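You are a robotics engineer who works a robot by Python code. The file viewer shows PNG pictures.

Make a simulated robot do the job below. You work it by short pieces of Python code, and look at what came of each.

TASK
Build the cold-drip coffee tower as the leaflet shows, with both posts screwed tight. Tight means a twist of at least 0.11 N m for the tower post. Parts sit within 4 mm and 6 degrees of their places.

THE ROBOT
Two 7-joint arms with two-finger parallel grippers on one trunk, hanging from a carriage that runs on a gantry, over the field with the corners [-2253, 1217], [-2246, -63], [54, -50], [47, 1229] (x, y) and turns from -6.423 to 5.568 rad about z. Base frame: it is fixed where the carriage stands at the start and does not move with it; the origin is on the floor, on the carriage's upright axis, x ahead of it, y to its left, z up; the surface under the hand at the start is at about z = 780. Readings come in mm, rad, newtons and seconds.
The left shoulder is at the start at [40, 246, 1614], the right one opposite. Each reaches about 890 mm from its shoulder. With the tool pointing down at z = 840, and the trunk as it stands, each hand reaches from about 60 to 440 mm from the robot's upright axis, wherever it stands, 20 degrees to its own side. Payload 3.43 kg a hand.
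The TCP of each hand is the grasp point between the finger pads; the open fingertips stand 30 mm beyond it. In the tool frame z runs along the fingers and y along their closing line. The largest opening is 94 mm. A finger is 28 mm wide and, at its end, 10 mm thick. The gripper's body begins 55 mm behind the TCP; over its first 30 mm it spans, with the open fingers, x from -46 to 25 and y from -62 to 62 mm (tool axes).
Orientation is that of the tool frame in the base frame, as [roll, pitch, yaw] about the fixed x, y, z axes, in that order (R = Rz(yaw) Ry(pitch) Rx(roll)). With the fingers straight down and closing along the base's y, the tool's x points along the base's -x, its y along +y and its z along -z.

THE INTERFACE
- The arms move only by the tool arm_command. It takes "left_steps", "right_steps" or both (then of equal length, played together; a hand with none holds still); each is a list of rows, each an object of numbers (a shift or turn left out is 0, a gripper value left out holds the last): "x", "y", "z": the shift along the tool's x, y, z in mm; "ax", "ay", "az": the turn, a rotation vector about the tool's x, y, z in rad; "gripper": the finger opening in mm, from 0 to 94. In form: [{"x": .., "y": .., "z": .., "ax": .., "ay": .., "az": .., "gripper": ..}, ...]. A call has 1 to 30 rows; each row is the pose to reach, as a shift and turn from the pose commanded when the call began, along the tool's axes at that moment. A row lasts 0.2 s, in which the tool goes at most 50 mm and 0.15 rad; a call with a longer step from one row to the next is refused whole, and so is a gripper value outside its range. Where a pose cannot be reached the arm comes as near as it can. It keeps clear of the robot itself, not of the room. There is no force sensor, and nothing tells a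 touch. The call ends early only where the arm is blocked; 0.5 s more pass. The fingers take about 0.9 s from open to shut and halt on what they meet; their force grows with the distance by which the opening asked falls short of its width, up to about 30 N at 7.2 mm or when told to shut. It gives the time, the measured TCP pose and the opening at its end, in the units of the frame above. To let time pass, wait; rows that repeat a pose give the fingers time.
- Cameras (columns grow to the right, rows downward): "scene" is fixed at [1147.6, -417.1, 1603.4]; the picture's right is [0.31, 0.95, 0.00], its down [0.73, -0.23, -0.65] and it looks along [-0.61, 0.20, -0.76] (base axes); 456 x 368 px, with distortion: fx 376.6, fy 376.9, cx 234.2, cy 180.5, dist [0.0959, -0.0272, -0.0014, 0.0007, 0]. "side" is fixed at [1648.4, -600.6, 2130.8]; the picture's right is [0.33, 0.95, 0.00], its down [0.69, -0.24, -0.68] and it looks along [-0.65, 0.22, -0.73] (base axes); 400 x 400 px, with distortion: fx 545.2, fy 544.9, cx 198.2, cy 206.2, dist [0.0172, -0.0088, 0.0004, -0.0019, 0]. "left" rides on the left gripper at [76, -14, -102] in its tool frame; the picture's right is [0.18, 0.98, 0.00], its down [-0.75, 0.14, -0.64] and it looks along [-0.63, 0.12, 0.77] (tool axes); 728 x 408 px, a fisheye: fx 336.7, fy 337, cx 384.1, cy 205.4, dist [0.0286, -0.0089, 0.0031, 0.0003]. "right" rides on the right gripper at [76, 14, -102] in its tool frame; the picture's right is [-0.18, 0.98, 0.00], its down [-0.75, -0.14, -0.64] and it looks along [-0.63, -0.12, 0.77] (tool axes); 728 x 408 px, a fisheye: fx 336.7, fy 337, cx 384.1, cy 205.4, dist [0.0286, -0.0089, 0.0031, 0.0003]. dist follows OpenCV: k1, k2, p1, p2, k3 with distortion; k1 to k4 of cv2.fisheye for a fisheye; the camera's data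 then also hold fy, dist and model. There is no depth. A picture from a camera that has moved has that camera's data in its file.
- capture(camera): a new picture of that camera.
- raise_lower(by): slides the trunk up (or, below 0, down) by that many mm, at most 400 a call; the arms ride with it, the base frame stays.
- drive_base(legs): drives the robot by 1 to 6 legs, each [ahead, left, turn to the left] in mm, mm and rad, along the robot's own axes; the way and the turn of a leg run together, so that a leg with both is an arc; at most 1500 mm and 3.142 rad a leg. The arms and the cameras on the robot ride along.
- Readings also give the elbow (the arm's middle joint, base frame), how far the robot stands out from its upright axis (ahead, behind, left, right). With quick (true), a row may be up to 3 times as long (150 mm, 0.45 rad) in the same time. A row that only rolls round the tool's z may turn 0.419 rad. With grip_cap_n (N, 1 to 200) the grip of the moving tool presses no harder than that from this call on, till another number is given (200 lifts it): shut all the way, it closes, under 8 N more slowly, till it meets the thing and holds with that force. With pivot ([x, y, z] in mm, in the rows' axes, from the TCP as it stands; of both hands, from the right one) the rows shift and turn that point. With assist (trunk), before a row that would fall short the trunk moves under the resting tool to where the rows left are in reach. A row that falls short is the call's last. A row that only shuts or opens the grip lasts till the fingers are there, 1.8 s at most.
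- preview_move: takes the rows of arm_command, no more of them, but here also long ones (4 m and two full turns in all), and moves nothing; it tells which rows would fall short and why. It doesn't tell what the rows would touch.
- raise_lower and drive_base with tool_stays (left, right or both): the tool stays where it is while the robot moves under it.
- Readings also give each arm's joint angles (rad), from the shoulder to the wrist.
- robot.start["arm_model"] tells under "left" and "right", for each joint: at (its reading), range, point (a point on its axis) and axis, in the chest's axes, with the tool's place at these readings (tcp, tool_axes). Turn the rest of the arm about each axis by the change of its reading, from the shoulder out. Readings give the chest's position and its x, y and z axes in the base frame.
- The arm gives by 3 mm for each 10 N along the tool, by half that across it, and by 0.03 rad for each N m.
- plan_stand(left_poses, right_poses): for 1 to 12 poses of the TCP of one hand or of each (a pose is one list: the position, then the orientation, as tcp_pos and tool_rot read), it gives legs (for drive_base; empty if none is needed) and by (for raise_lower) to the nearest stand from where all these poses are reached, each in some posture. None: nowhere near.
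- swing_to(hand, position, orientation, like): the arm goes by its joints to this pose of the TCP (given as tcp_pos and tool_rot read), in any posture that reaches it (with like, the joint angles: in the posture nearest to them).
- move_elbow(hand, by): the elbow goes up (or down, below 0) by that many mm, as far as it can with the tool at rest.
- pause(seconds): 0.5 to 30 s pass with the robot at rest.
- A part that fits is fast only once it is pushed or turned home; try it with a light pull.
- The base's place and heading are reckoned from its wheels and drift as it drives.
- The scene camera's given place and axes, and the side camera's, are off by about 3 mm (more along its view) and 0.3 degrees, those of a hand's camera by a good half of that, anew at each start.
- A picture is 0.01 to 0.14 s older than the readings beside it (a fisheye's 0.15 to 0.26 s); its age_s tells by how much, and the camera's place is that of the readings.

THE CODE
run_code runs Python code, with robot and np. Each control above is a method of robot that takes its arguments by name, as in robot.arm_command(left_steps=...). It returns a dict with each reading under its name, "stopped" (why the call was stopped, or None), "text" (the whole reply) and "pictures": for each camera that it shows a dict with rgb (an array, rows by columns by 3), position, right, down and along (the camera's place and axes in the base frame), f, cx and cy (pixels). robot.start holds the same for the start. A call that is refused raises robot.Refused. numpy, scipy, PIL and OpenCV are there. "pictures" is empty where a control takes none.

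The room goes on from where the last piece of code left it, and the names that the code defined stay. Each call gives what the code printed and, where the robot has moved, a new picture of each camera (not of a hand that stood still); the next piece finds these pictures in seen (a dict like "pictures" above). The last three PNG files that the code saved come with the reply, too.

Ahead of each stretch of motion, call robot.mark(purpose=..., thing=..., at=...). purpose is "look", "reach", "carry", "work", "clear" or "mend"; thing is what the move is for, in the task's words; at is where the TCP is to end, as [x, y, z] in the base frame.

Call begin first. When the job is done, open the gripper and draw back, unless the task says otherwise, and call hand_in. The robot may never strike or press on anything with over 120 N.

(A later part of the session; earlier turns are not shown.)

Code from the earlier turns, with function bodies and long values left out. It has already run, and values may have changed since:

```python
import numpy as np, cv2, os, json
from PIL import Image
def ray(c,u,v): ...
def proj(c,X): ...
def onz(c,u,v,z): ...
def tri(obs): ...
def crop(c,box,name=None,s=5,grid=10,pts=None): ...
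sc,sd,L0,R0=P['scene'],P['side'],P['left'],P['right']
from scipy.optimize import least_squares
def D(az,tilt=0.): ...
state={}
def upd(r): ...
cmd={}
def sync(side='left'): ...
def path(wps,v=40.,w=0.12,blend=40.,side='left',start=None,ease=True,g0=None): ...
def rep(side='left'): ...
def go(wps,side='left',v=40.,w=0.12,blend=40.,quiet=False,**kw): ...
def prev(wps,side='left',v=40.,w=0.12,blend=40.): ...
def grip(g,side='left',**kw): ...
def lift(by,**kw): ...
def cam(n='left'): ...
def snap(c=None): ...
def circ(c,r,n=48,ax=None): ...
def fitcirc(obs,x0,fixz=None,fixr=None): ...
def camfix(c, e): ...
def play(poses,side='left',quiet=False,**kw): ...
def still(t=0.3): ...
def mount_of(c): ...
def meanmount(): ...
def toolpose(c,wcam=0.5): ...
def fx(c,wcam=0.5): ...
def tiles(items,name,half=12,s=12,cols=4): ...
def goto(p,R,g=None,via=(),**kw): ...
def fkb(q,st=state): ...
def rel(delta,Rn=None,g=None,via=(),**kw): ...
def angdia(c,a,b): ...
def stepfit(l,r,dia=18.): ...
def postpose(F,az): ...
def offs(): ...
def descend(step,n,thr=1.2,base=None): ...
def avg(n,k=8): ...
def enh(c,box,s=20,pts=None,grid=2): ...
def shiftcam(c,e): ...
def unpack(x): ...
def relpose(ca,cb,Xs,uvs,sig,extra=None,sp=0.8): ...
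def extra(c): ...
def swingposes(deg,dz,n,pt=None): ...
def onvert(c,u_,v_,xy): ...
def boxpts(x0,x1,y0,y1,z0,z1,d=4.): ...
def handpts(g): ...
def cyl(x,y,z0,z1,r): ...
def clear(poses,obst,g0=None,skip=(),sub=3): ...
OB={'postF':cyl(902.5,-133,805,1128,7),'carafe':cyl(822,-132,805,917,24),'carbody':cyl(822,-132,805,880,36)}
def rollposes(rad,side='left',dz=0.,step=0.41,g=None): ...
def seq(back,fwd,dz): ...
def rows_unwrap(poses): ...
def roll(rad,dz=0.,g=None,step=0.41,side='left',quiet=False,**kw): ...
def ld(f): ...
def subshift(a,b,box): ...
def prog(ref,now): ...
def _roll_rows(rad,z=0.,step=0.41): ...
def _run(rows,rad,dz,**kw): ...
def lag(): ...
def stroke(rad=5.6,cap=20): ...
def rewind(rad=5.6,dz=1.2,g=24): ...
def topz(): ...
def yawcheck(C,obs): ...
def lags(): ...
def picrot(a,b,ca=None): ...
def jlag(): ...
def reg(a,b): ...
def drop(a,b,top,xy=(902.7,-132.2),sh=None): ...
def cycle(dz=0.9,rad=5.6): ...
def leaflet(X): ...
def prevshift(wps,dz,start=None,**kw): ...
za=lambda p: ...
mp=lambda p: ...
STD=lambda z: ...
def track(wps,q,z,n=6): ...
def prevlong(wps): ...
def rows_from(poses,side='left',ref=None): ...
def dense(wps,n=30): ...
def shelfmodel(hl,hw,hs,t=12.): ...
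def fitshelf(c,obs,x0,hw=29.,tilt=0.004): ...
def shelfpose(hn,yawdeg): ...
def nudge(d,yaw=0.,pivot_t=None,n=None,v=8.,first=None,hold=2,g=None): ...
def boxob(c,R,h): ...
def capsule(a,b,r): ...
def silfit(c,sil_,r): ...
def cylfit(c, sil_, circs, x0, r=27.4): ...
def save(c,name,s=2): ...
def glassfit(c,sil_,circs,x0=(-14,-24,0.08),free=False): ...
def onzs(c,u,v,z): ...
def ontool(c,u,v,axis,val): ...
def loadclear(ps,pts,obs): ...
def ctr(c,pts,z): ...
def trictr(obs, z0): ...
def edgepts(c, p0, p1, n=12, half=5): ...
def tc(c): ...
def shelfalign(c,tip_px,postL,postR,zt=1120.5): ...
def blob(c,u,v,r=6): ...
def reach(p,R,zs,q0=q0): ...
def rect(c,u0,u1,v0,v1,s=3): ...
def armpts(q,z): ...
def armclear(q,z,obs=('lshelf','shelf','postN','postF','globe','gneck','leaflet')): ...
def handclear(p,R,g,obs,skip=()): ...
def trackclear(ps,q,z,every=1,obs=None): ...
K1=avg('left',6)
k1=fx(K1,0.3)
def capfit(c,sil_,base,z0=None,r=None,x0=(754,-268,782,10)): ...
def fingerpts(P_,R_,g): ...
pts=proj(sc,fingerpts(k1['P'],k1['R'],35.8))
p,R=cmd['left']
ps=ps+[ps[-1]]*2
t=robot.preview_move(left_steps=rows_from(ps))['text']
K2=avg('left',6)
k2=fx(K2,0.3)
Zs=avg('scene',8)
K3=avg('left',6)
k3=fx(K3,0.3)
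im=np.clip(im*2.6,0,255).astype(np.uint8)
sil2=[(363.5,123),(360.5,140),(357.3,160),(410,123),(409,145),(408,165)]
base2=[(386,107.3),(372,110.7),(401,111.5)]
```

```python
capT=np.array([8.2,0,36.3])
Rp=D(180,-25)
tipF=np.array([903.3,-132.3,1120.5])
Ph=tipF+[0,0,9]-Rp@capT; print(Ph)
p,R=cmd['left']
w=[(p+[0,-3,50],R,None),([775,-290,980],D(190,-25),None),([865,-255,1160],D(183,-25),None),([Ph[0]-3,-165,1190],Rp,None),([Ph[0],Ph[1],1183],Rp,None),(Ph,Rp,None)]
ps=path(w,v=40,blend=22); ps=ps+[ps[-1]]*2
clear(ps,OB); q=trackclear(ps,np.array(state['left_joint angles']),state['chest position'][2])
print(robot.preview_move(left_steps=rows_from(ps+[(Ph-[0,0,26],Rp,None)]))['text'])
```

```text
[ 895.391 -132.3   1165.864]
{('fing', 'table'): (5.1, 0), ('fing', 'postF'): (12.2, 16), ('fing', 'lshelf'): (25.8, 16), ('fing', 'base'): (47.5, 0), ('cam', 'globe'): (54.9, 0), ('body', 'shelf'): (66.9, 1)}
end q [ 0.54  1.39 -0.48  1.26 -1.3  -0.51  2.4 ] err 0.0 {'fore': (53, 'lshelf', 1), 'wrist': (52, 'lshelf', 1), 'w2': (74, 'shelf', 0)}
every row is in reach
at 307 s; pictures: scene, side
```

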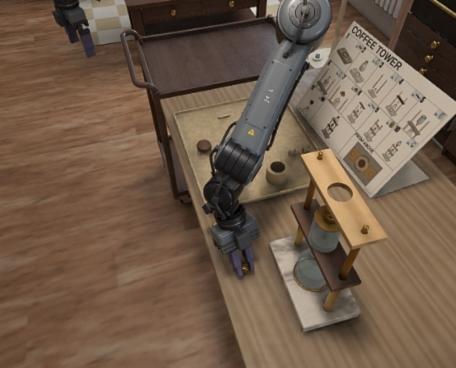

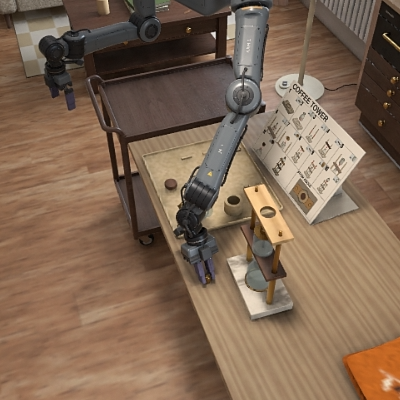

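```python
robot.mark(purpose='carry',thing='brass cap',at=[895.4,-132.3,1143])
play(ps)
K4=avg('left',6); k4=fx(K4,0.3); Zs=avg('scene',12)
im=crop(K4,(335,45,440,190),None,s=8,grid=5).astype(float); im=np.clip(im*1.6,0,255).astype(np.uint8); Image.fromarray(im).save('c1.png')
im=crop(Zs,(345,195,395,245),None,s=20,grid=5).astype(float); im=np.clip((im-10)*1.6,0,255).astype(np.uint8); Image.fromarray(im).save('c2.png')
print(k4['P'],k4['position'])
```

```text
t 310.6 tcp [ 895.9 -134.7 1166.3] meas-cmd [ 0.509 -2.4    0.436] rot err mrad [-4.149 -5.673  0.64 ] grip 20.9 q [0.691, 1.417, -0.681, 1.269, -1.262, -0.463, 2.429] chest z 1460.9
[ 895.768 -133.288 1167.193] [ 784.591 -146.673 1228.109]
at 311 s; pictures: scene, left, side, c1.png, c2.png
```

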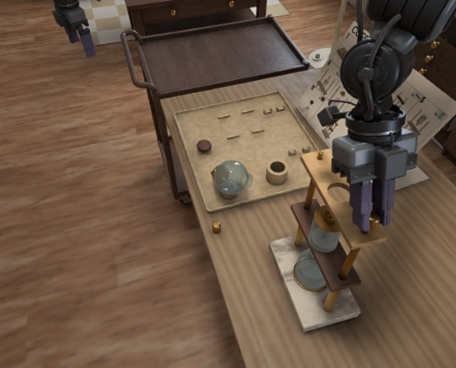

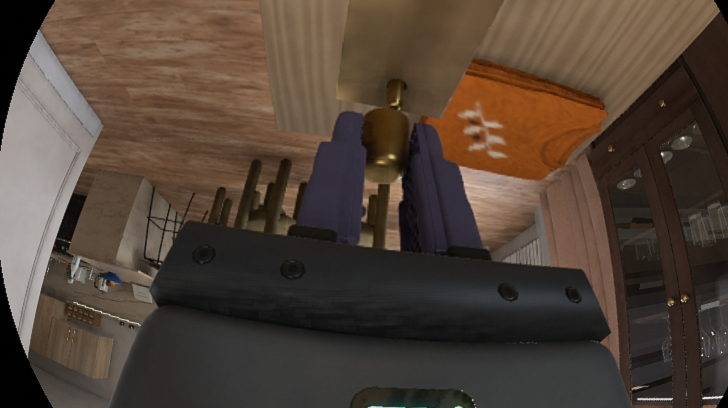

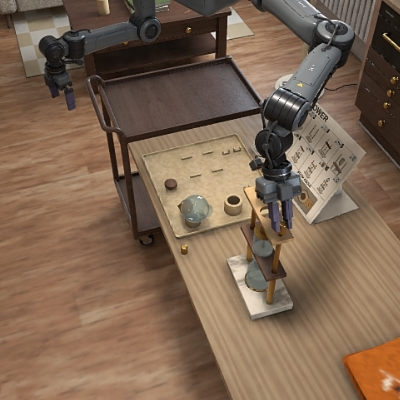

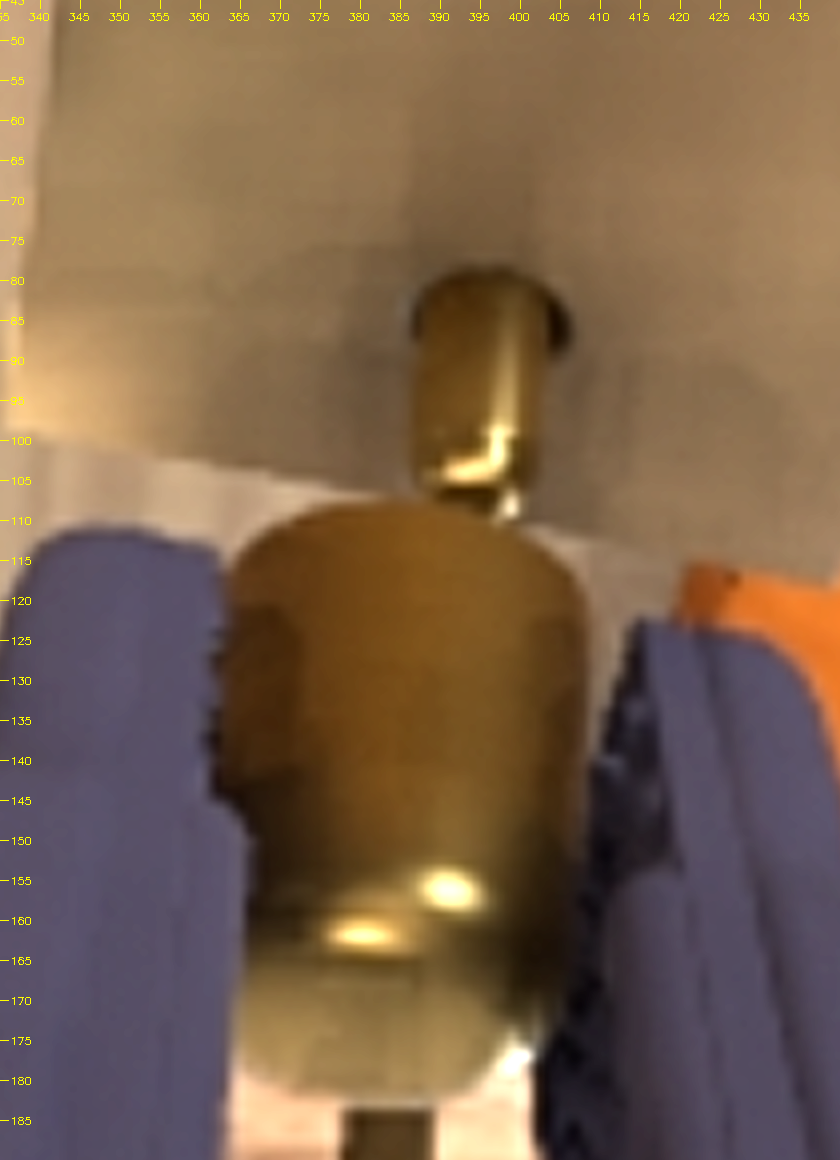

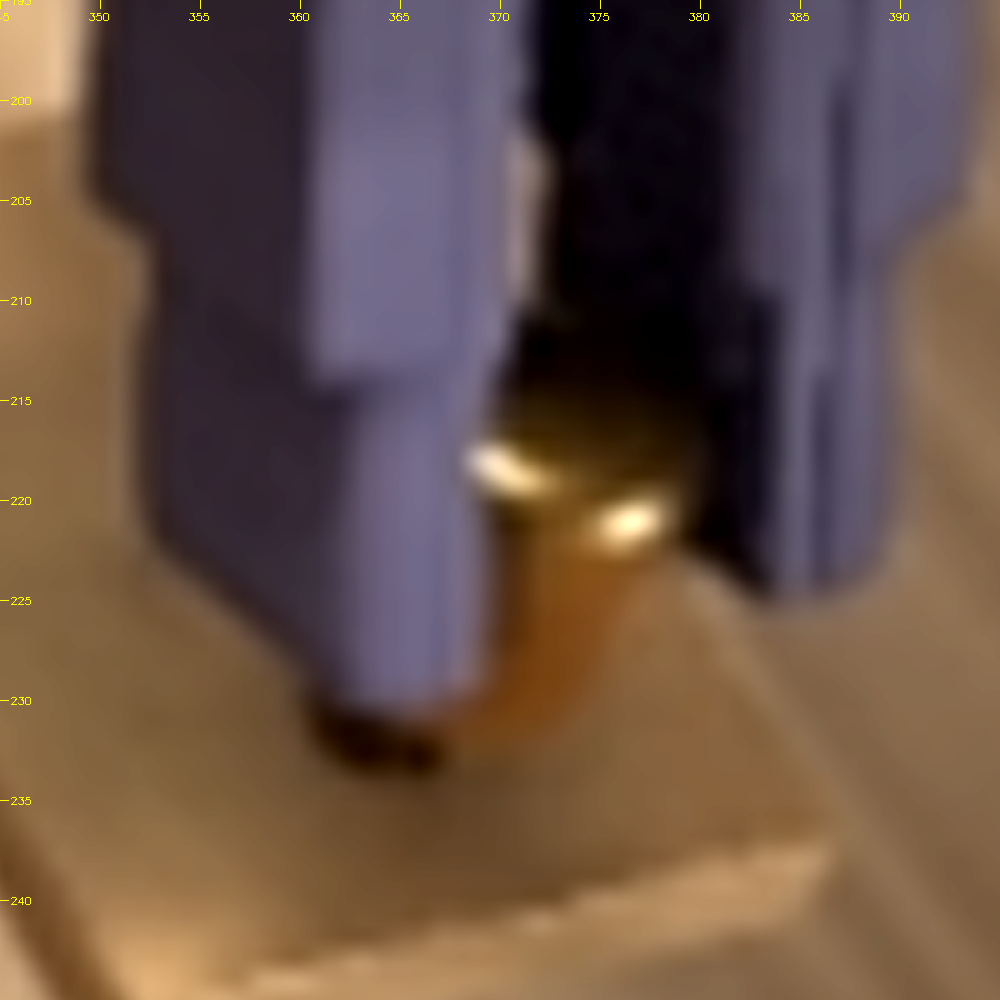

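```python
def capfit2(obs,x0,r=None):
    def f(x):
        rr=r if r is not None else x[3]; out=[]
        for c,sil_,base,wt in obs:
            for uv in sil_:
                o,d=ray(c,*uv); n=np.cross(d,[0,0,1.]); n/=np.linalg.norm(n); out.append(wt*(abs((np.array([x[0],x[1],0])-o)@n)-rr))
            for uv in base:
                o,d=ray(c,*uv); out.append(wt*abs(d[2])*(np.hypot(*(onz(c,*uv,x[2])[:2]-x[:2]))-rr))
        return out
    s=least_squares(f,x0); return s.x,np.round(s.fun,1)
silH=[(363,122),(408.7,123),(407.8,145)]; baseH=[(385,107.3),(371,110.7),(400,111.8)]
print('cap hand only',capfit(k4,silH,baseH,r=10.55,x0=(903,-132,1129,10.5)))
print('cap both',capfit2([(k4,silH,baseH,1),(sc,[(375.3,227.5),(377,223.5)],[(369.5,232.8),(373,231.3)],0.7)],[903,-132,1129,10.5]))
print('model',k4['P']+k4['R']@capT)
print('tip',tri([(k4,394,107.5),(sc,365.8,225.7)]), onz(k4,394,107.5,1120.5),onz(sc,365.8,225.7,1120.5))
eL=edgepts(k4,(349,10),(338,92),6); eR=edgepts(k4,(497,10),(442,110),6)
for z in (1105,1106.5,1108):
    A=np.array([onz(k4,*u,z) for u in eL]); B=np.array([onz(k4,*u,z) for u in eR]); a=np.polyfit(A[:,0]-903,A[:,1],1); b_=np.polyfit(B[:,0]-903,B[:,1],1)
    print(z,a,b_,b_[1]-a[1],fitcirc([(k4,[(396,78.2),(386.3,84),(406.5,86),(389,80),(403,80.5)])],[903,-132,z,4.9],fixz=z,fixr=4.9)[0])
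```

```text
cap hand only (array([ 906.393, -133.356, 1128.712,   10.55 ]), array([ 0.04, -0.07,  0.09,  0.21, -0.15, -0.13]))
cap both (array([ 909.239, -133.088, 1126.279,   10.758]), array([ 0. ,  0. ,  0.2,  0.1, -0.2, -0.1, -0. , -0.3,  0.2,  0. ]))
model [ 903.781 -133.499 1130.852]
tip (array([ 904.572, -130.491, 1120.094]), [0.1, 0.1]) [ 904.087 -130.599 1120.5  ] [ 904.778 -130.675 1120.5  ]
1105 [  -0.031 -159.899] [  -0.025 -101.216] 58.68303504946347 [ 904.388 -130.425 1105.       4.9  ]
1106.5 [  -0.031 -159.783] [  -0.025 -101.806] 57.97694305273568 [ 902.999 -130.611 1106.5      4.9  ]
1108 [  -0.031 -159.666] [  -0.025 -102.396] 57.27085105600794 [ 901.612 -130.798 1108.       4.9  ]
at 311 s; pictures: none, as the robot has not moved
```

```python
Zs=avg('scene',24); Zd=avg('side',24)
def overlay(c,cm,box,s,sets,gain=1.8,off=10):
    im=crop(c,box,None,s=s,grid=5).astype(float); im=np.clip((im-off)*gain,0,255).astype(np.uint8)
    for X,col,rad in sets:
        for p_ in proj(cm,X).reshape(-1,2): cv2.circle(im,(int((p_[0]-box[0])*s),int((p_[1]-box[1])*s)),rad,col,-1)
    return im
P_,R_=k4['P'],k4['R']
c1_=P_+R_@[8.2,0,36.3]; c2_=P_+R_@[5.2,0,42.3]
sets=[(fingerpts(P_,R_,20.9),(255,0,0),4),(np.r_[circ(c1_,10.55,30),circ(c1_+[0,0,23],10.55,30)],(0,255,0),2),(np.r_[circ(c2_,11.0,30),circ(c2_+[0,0,24],11,30)],(0,128,255),2),(circ([904.5,-130.5,1106.5],4.9,16),(255,255,0),2)]
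Image.fromarray(overlay(Zs,sc,(348,205,393,240),26,sets,2.0)).save('c1.png')
Image.fromarray(overlay(Zs,sc,(348,205,393,240),26,[],2.2,25)).save('c2.png')
print(c1_,c2_)
```

```text
[ 903.781 -133.499 1130.852] [ 909.047 -133.512 1126.697]
at 311 s; pictures: c1.png, c2.png
```

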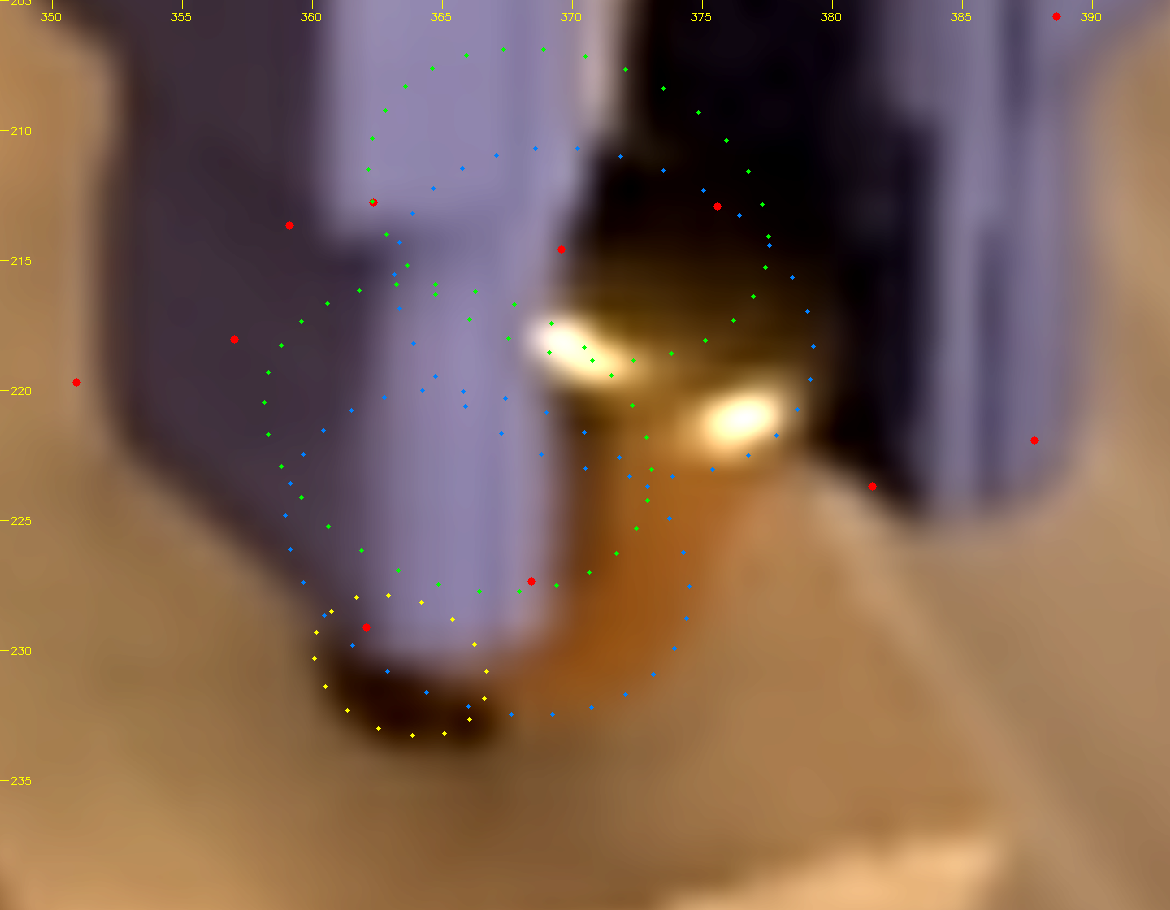

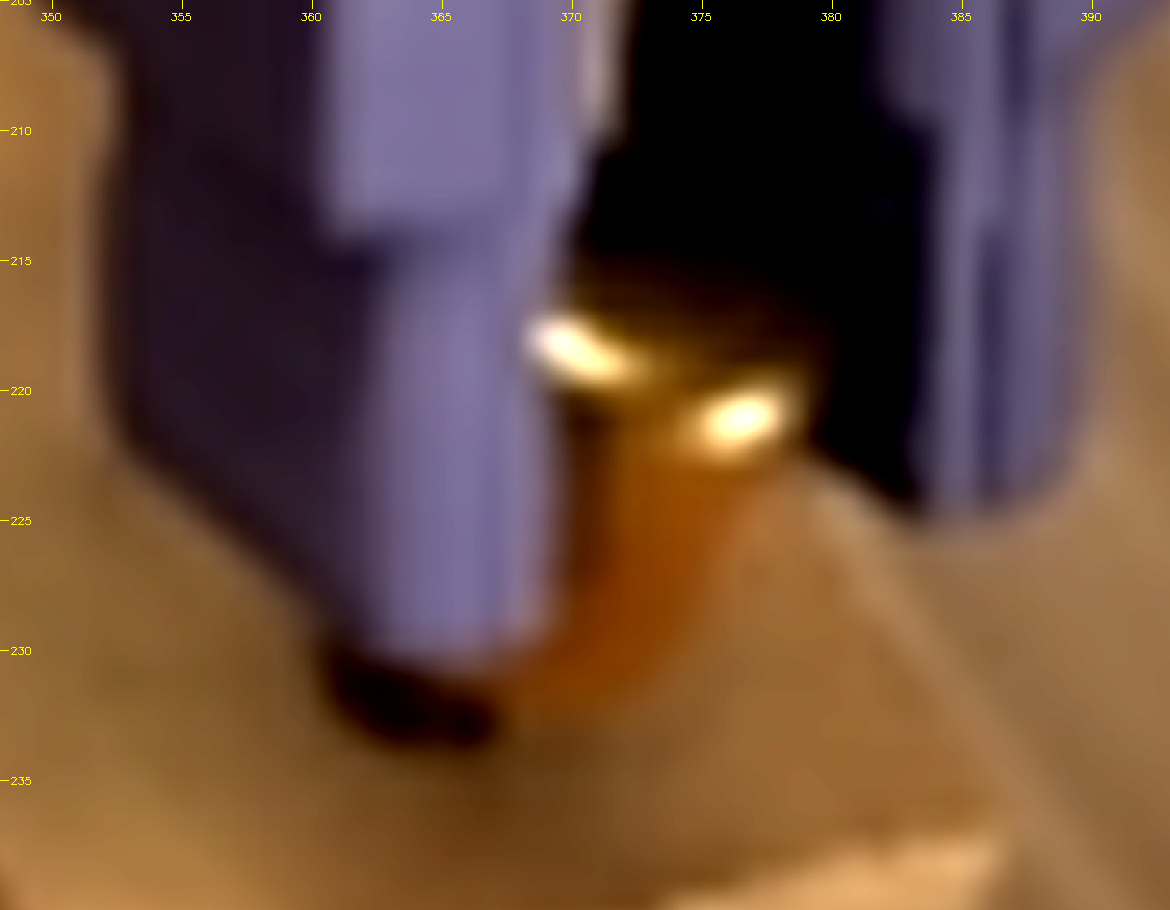

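```python
nudge([-4.3,2.7,-3],first=-0.5,v=4)
K5=avg('left',6); k5=fx(K5,0.3); Zs=avg('scene',24)
im=crop(K5,(345,60,425,150),None,s=12,grid=5).astype(float); im=np.clip(im*1.6,0,255).astype(np.uint8); Image.fromarray(im).save('c1.png')
dP=k5['P']-k4['P']; print(dP)
cc=np.array([909.05,-133.3,1126.5])+dP
sets=[(np.r_[circ(cc,10.9,30),circ(cc+[0,0,24],10.9,30)],(0,128,255),2),(circ([904.5,-130.5,1106.5],4.9,16),(255,255,0),2)]
Image.fromarray(overlay(Zs,sc,(348,205,393,240),26,sets,2.2,25)).save('c2.png')
print(cc,k5['P'])
```

```text
t 311.8 tcp [ 892.9 -130.  1165.7] meas-cmd [ 1.809 -0.4    2.836] rot err mrad [-4.149 -5.673  0.64 ] grip 20.9 q [0.672, 1.433, -0.684, 1.292, -1.251, -0.45, 2.447] chest z 1460.9
[-3.353  3.58  -2.093]
[ 905.697 -129.72  1124.407] [ 892.415 -129.708 1165.1  ]
at 312 s; pictures: scene, left, side, c1.png, c2.png
```

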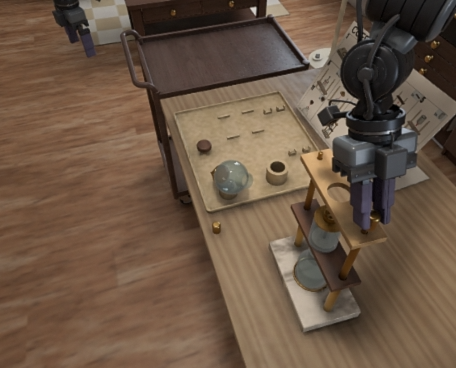

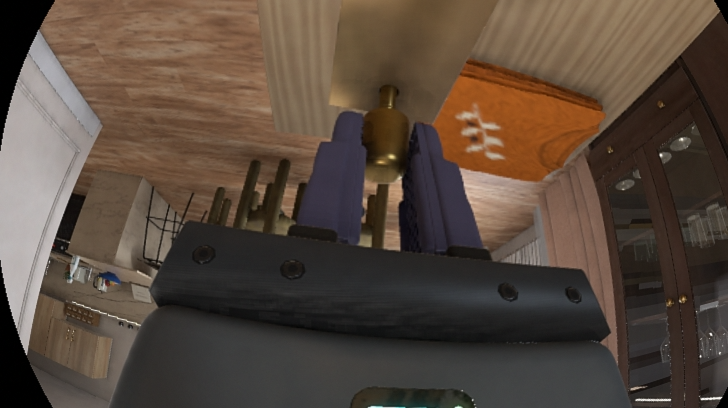

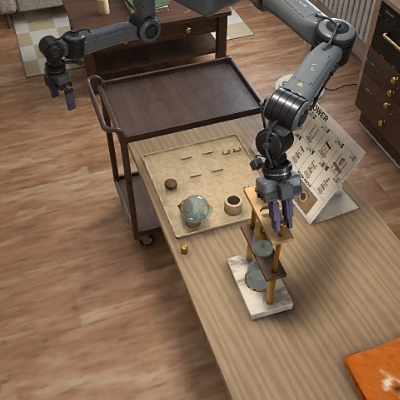

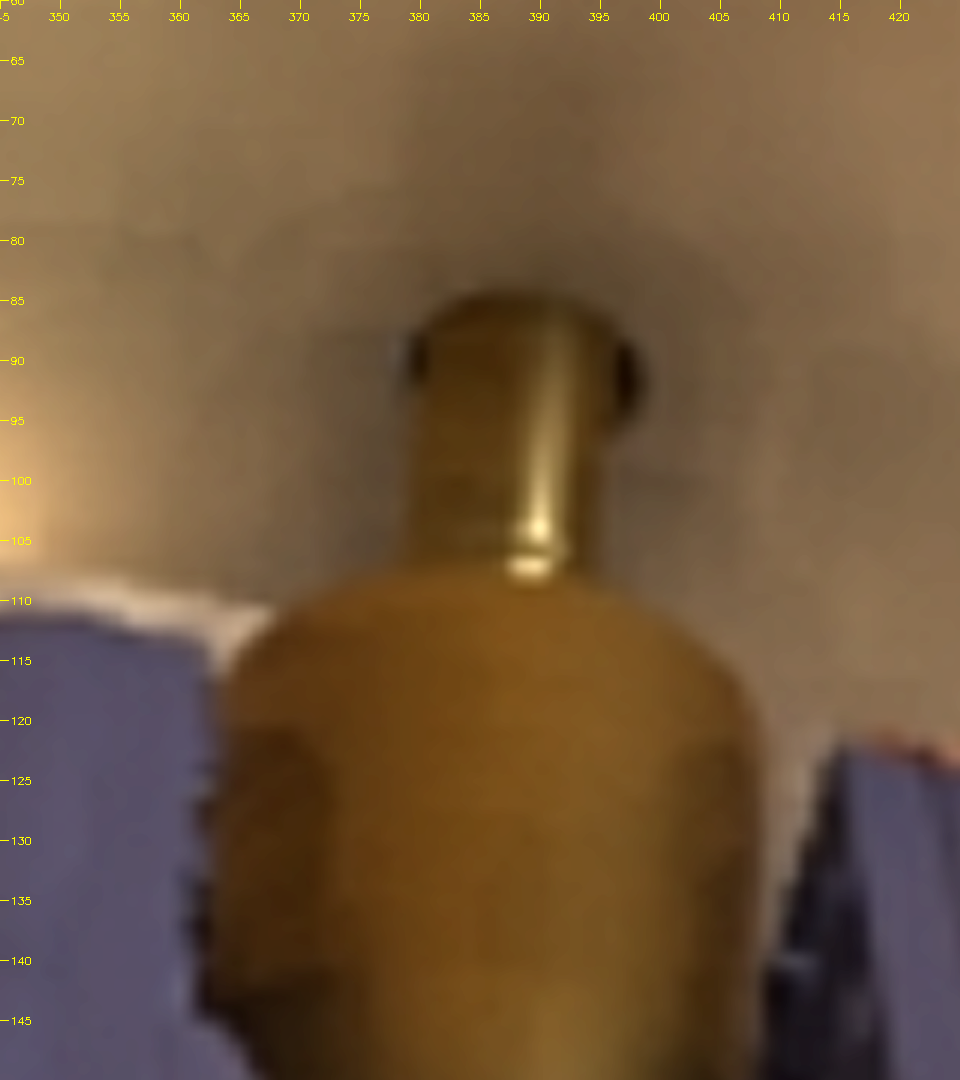

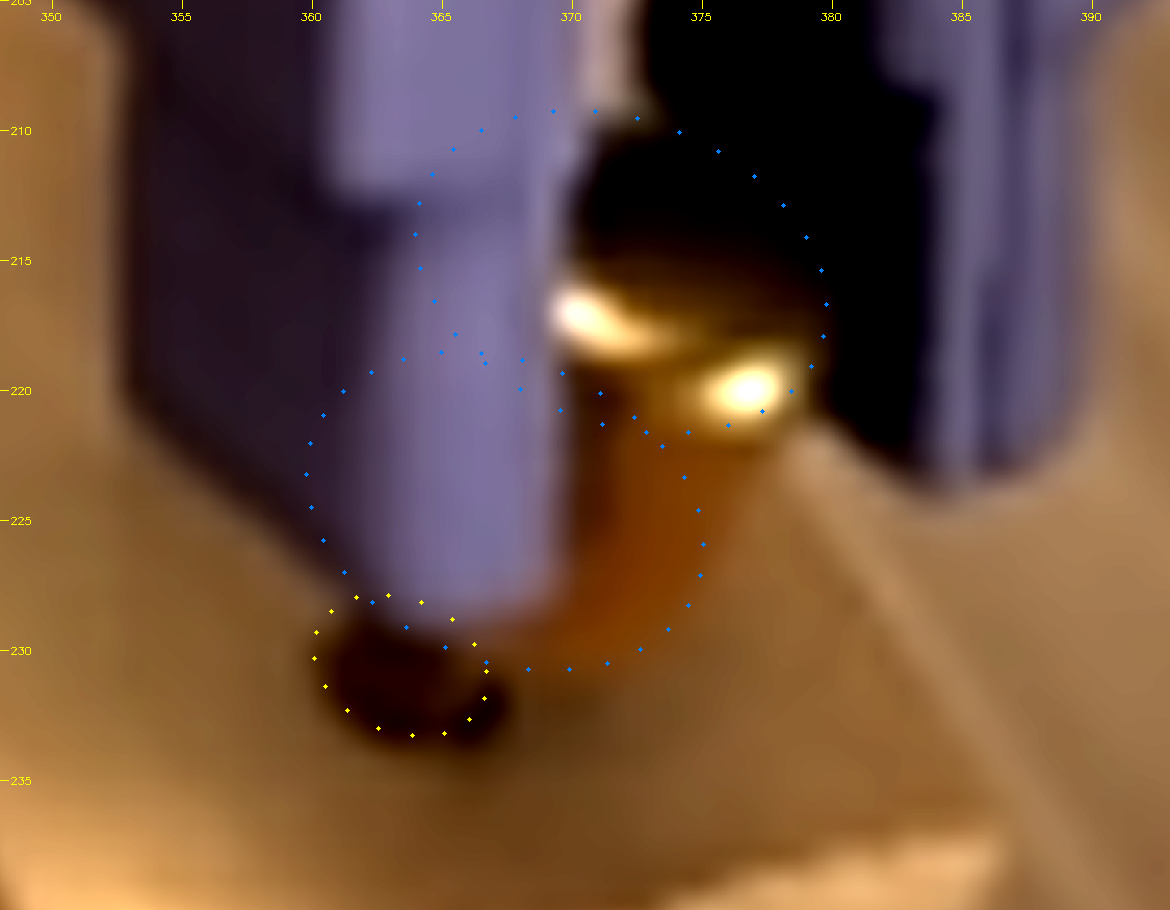

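```python
nudge([-0.7,0,-8],first=-1,v=3)
K6=avg('left',6); k6=fx(K6,0.3); Zs=avg('scene',12)
im=crop(K6,(345,70,425,190),None,s=9,grid=5).astype(float); im=np.clip(im*1.6,0,255).astype(np.uint8); Image.fromarray(im).save('c1.png')
Image.fromarray(overlay(Zs,sc,(348,205,393,240),20,[],2.2,25)).save('c2.png')
print(k6['P'])
```

```text
t 313.3 tcp [ 890.7 -132.5 1154.5] meas-cmd [ 0.309 -2.9   -0.364] rot err mrad [-4.149 -5.673  0.64 ] grip 20.9 q [0.654, 1.431, -0.693, 1.293, -1.229, -0.447, 2.452] chest z 1460.9
[ 891.085 -130.489 1156.389]
at 313 s; pictures: scene, left, side, c1.png, c2.png
```

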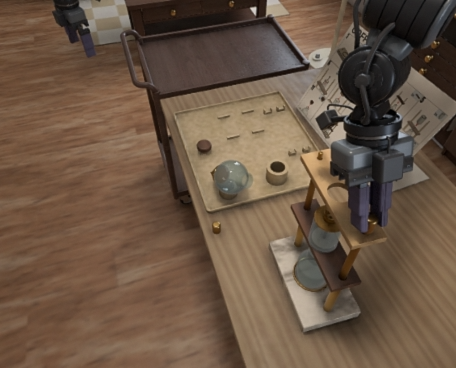

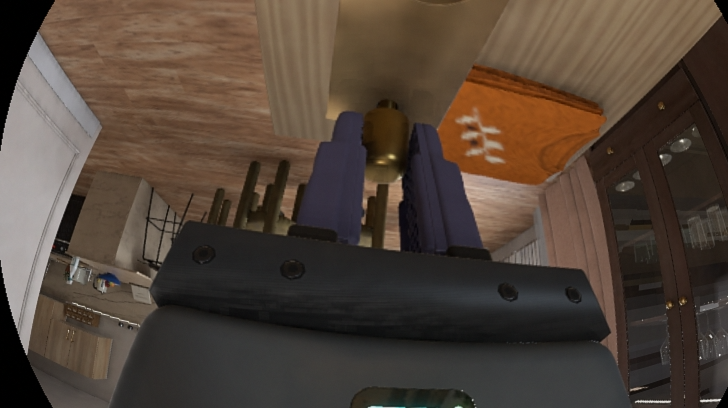

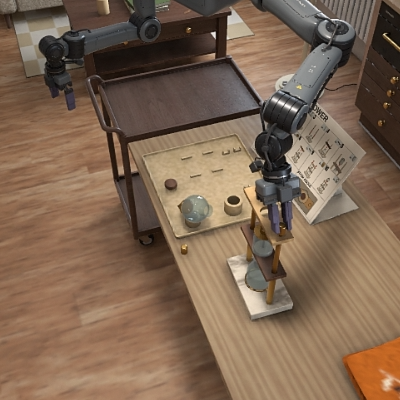

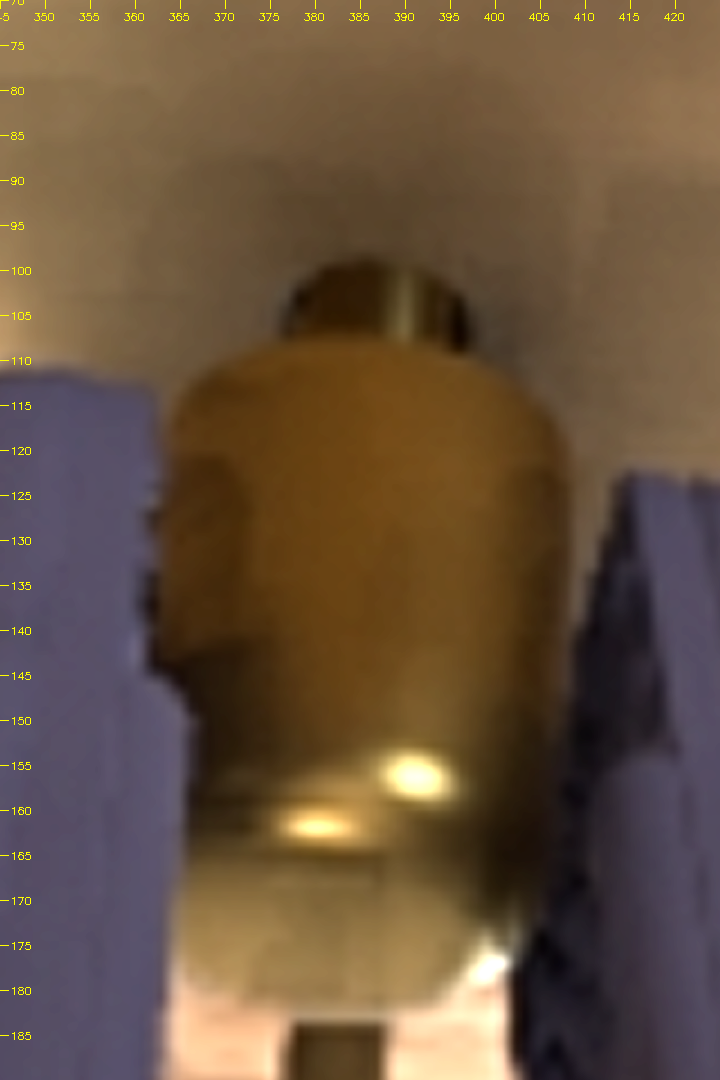

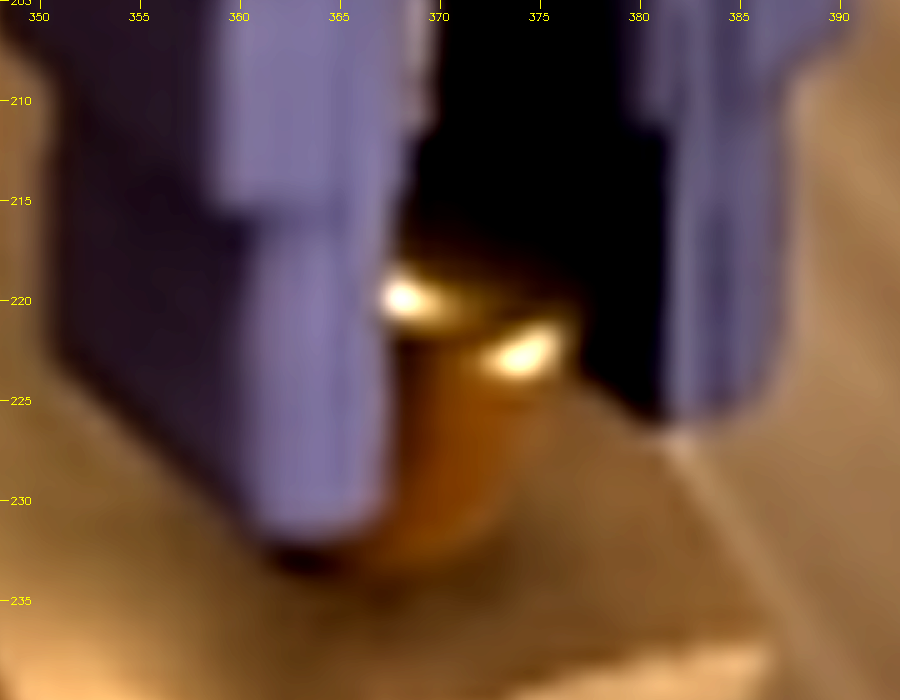

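```python
robot.mark(purpose='work',thing='brass cap',at=[891,-131,1146])
nudge([0.3,0,-6],v=4,hold=0)
print(descend(2.0,7,thr=4.0,base=0.3))
K7=avg('left',6); k7=fx(K7,0.3); Zs=avg('scene',12)
im=crop(K7,(325,50,465,190),None,s=7,grid=10).astype(float); im=np.clip(im*1.6,0,255).astype(np.uint8); Image.fromarray(im).save('c1.png')
Image.fromarray(overlay(Zs,sc,(345,205,393,250),20,[(circ([904.8,-130.5,1105.7],10.8,30),(0,128,255),2)],2.2,25)).save('c2.png')
print(k7['P'])
```

```text
t 314.2 tcp [ 893.  -132.1 1150. ] meas-cmd [ 2.309 -2.5    1.136] rot err mrad [-4.149 -5.673  0.64 ] grip 20.9 q [0.649, 1.424, -0.696, 1.285, -1.215, -0.449, 2.445] chest z 1460.9
z 1148.1 off [ 2.209 -2.4    1.236] rot [-4.149 -5.673  0.64 ]
z 1145.3 off [ 2.309 -2.     0.436] rot [-4.149 -5.673  0.64 ]
z 1144.8 off [ 2.509 -1.7    1.936] rot [-5.052 -5.677  1.215]
z 1145.0 off [ 1.509 -1.7    4.136] rot [-5.052 -5.677  1.215]
z 1145.0 off [ 1.609 -1.6    6.136] rot [-6.859 -5.683  1.364]
True
[ 891.159 -131.258 1144.824]
at 317 s; pictures: scene, left, side, c1.png, c2.png
```

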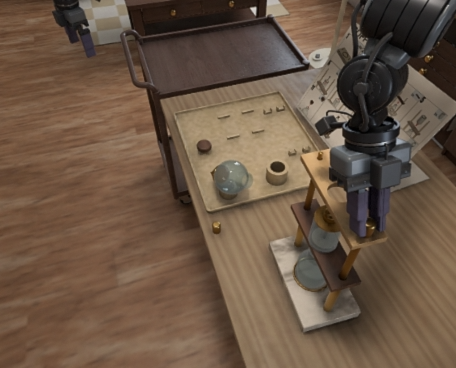

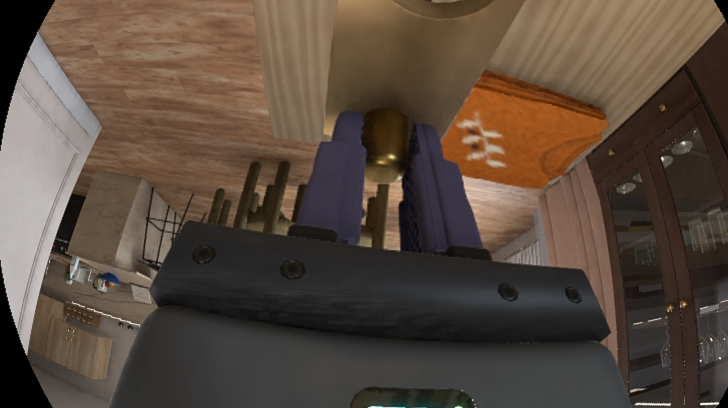

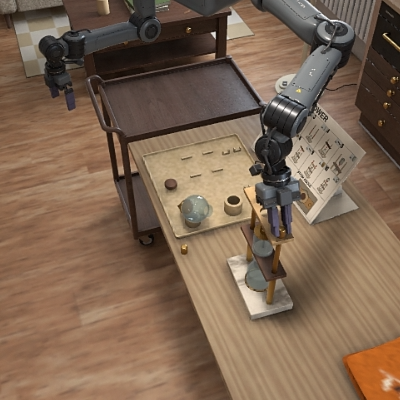

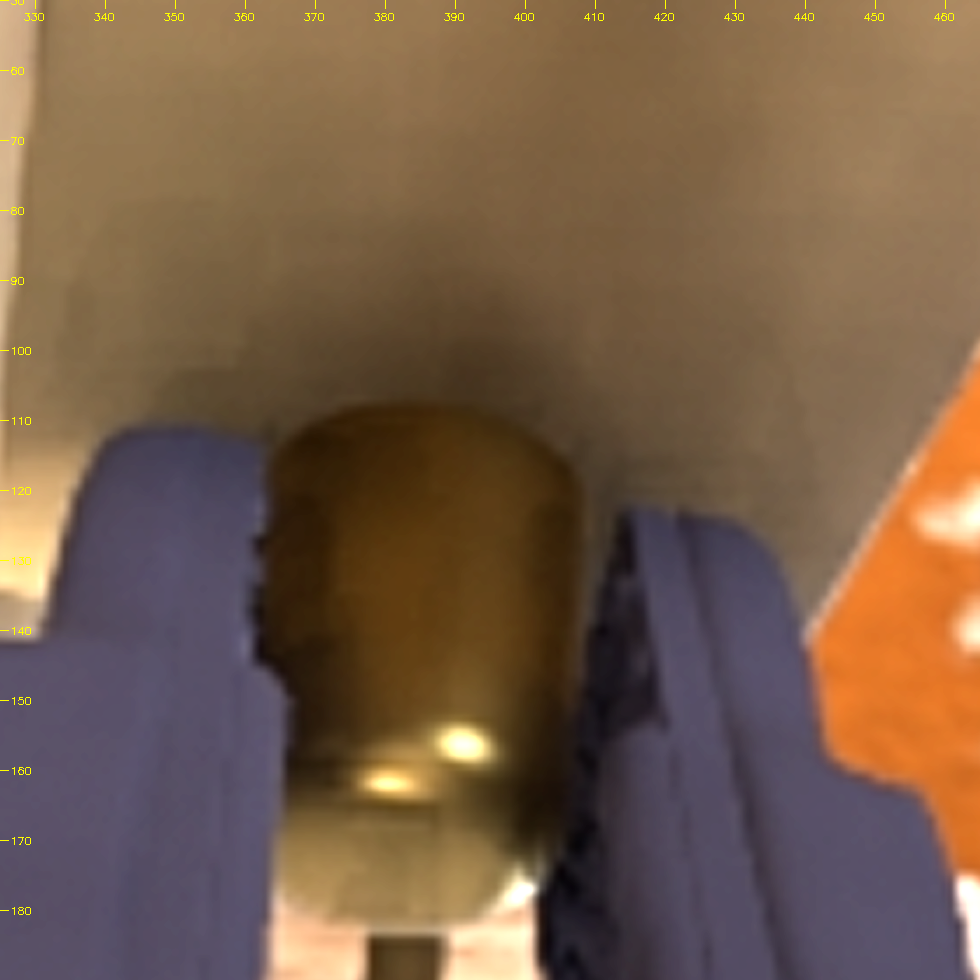

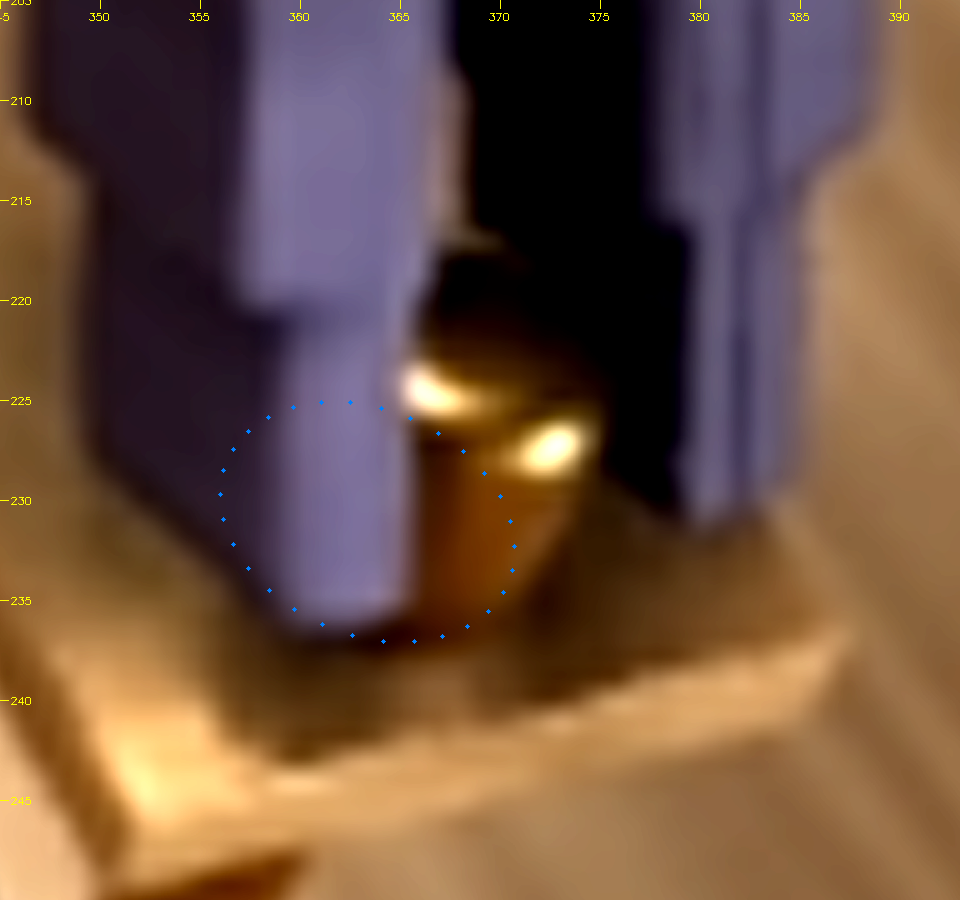

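```python
p,R=cmd['left']
play([(p+[0,0,4],R,None),(p+[0,0,8.3],R,None),(p+[0,0,8.3],R,None)])
K8=avg('left',6); k8=fx(K8,0.3)
Image.fromarray(np.hstack([crop(K7,(300,0,520,160),None,s=3,grid=10),crop(K8,(300,0,520,160),None,s=3,grid=10)])).save('c1.png')
print(k8['P'])
```

```text
t 317.3 tcp [ 892.  -131.3 1147. ] meas-cmd [ 1.309 -1.7   -0.164] rot err mrad [-5.958 -4.681  1.793] grip 20.9 q [0.642, 1.424, -0.695, 1.281, -1.21, -0.445, 2.442] chest z 1460.8
[ 892.375 -130.604 1148.104]
at 317 s; pictures: scene, side, c1.png
```

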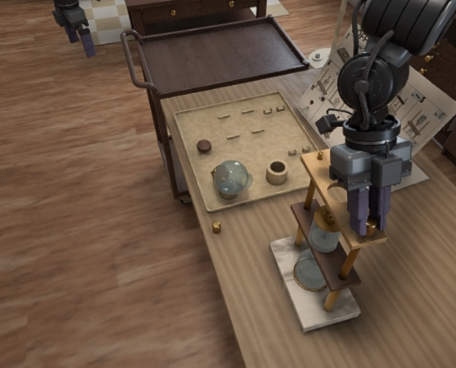

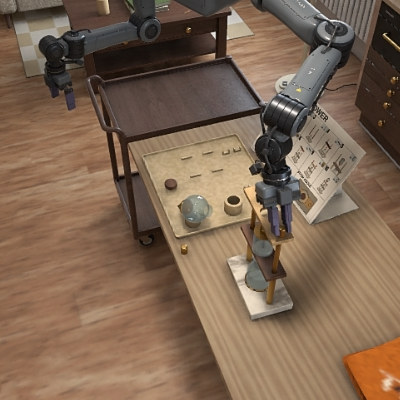

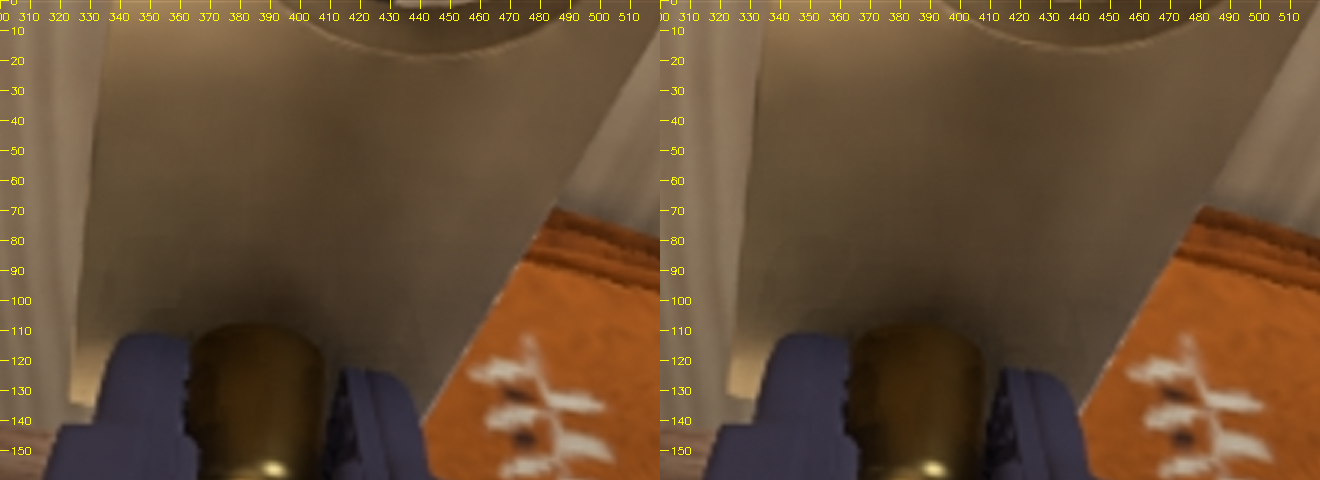

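```python
p,R=cmd['left']
play([(p+[0,0,-4],R,None),(p+[0,0,-8.3],R,None),(p+[0,0,-12],R,None),(p+[0,0,-12],R,None),(p+[0,0,-12],R,None)])
K9=avg('left',6); k9=fx(K9,0.3)
for box in [(410,6,480,26),(470,20,520,60),(365,100,408,118),(366,150,402,186)]: print(box,'K7->K8',subshift(K7['rgb'],K8['rgb'],box),'K7->K9',subshift(K7['rgb'],K9['rgb'],box))
Image.fromarray(np.hstack([crop(K7,(300,0,520,200),None,s=3,grid=10),crop(K9,(300,0,520,200),None,s=3,grid=10)])).save('c1.png')
print(k9['P'])
```

```text
t 318.4 tcp [ 892.7 -130.8 1145.5] meas-cmd [ 2.009 -1.2   10.336] rot err mrad [-5.944 -9.678  0.778] grip 20.9 q [0.632, 1.424, -0.698, 1.288, -1.194, -0.447, 2.447] chest z 1461.0
(410, 6, 480, 26) K7->K8 [-2.57, -2.73] K7->K9 [-0.57, 0.42]
(470, 20, 520, 60) K7->K8 [-2.38, -2.47] K7->K9 [0.44, -0.77]
(365, 100, 408, 118) K7->K8 [0.05, -0.45] K7->K9 [0.1, -0.1]
(366, 150, 402, 186) K7->K8 [-0.05, -0.03] K7->K9 [-0.01, 0.07]
[ 891.942 -132.143 1145.521]
at 318 s; pictures: scene, left, side, c1.png
```

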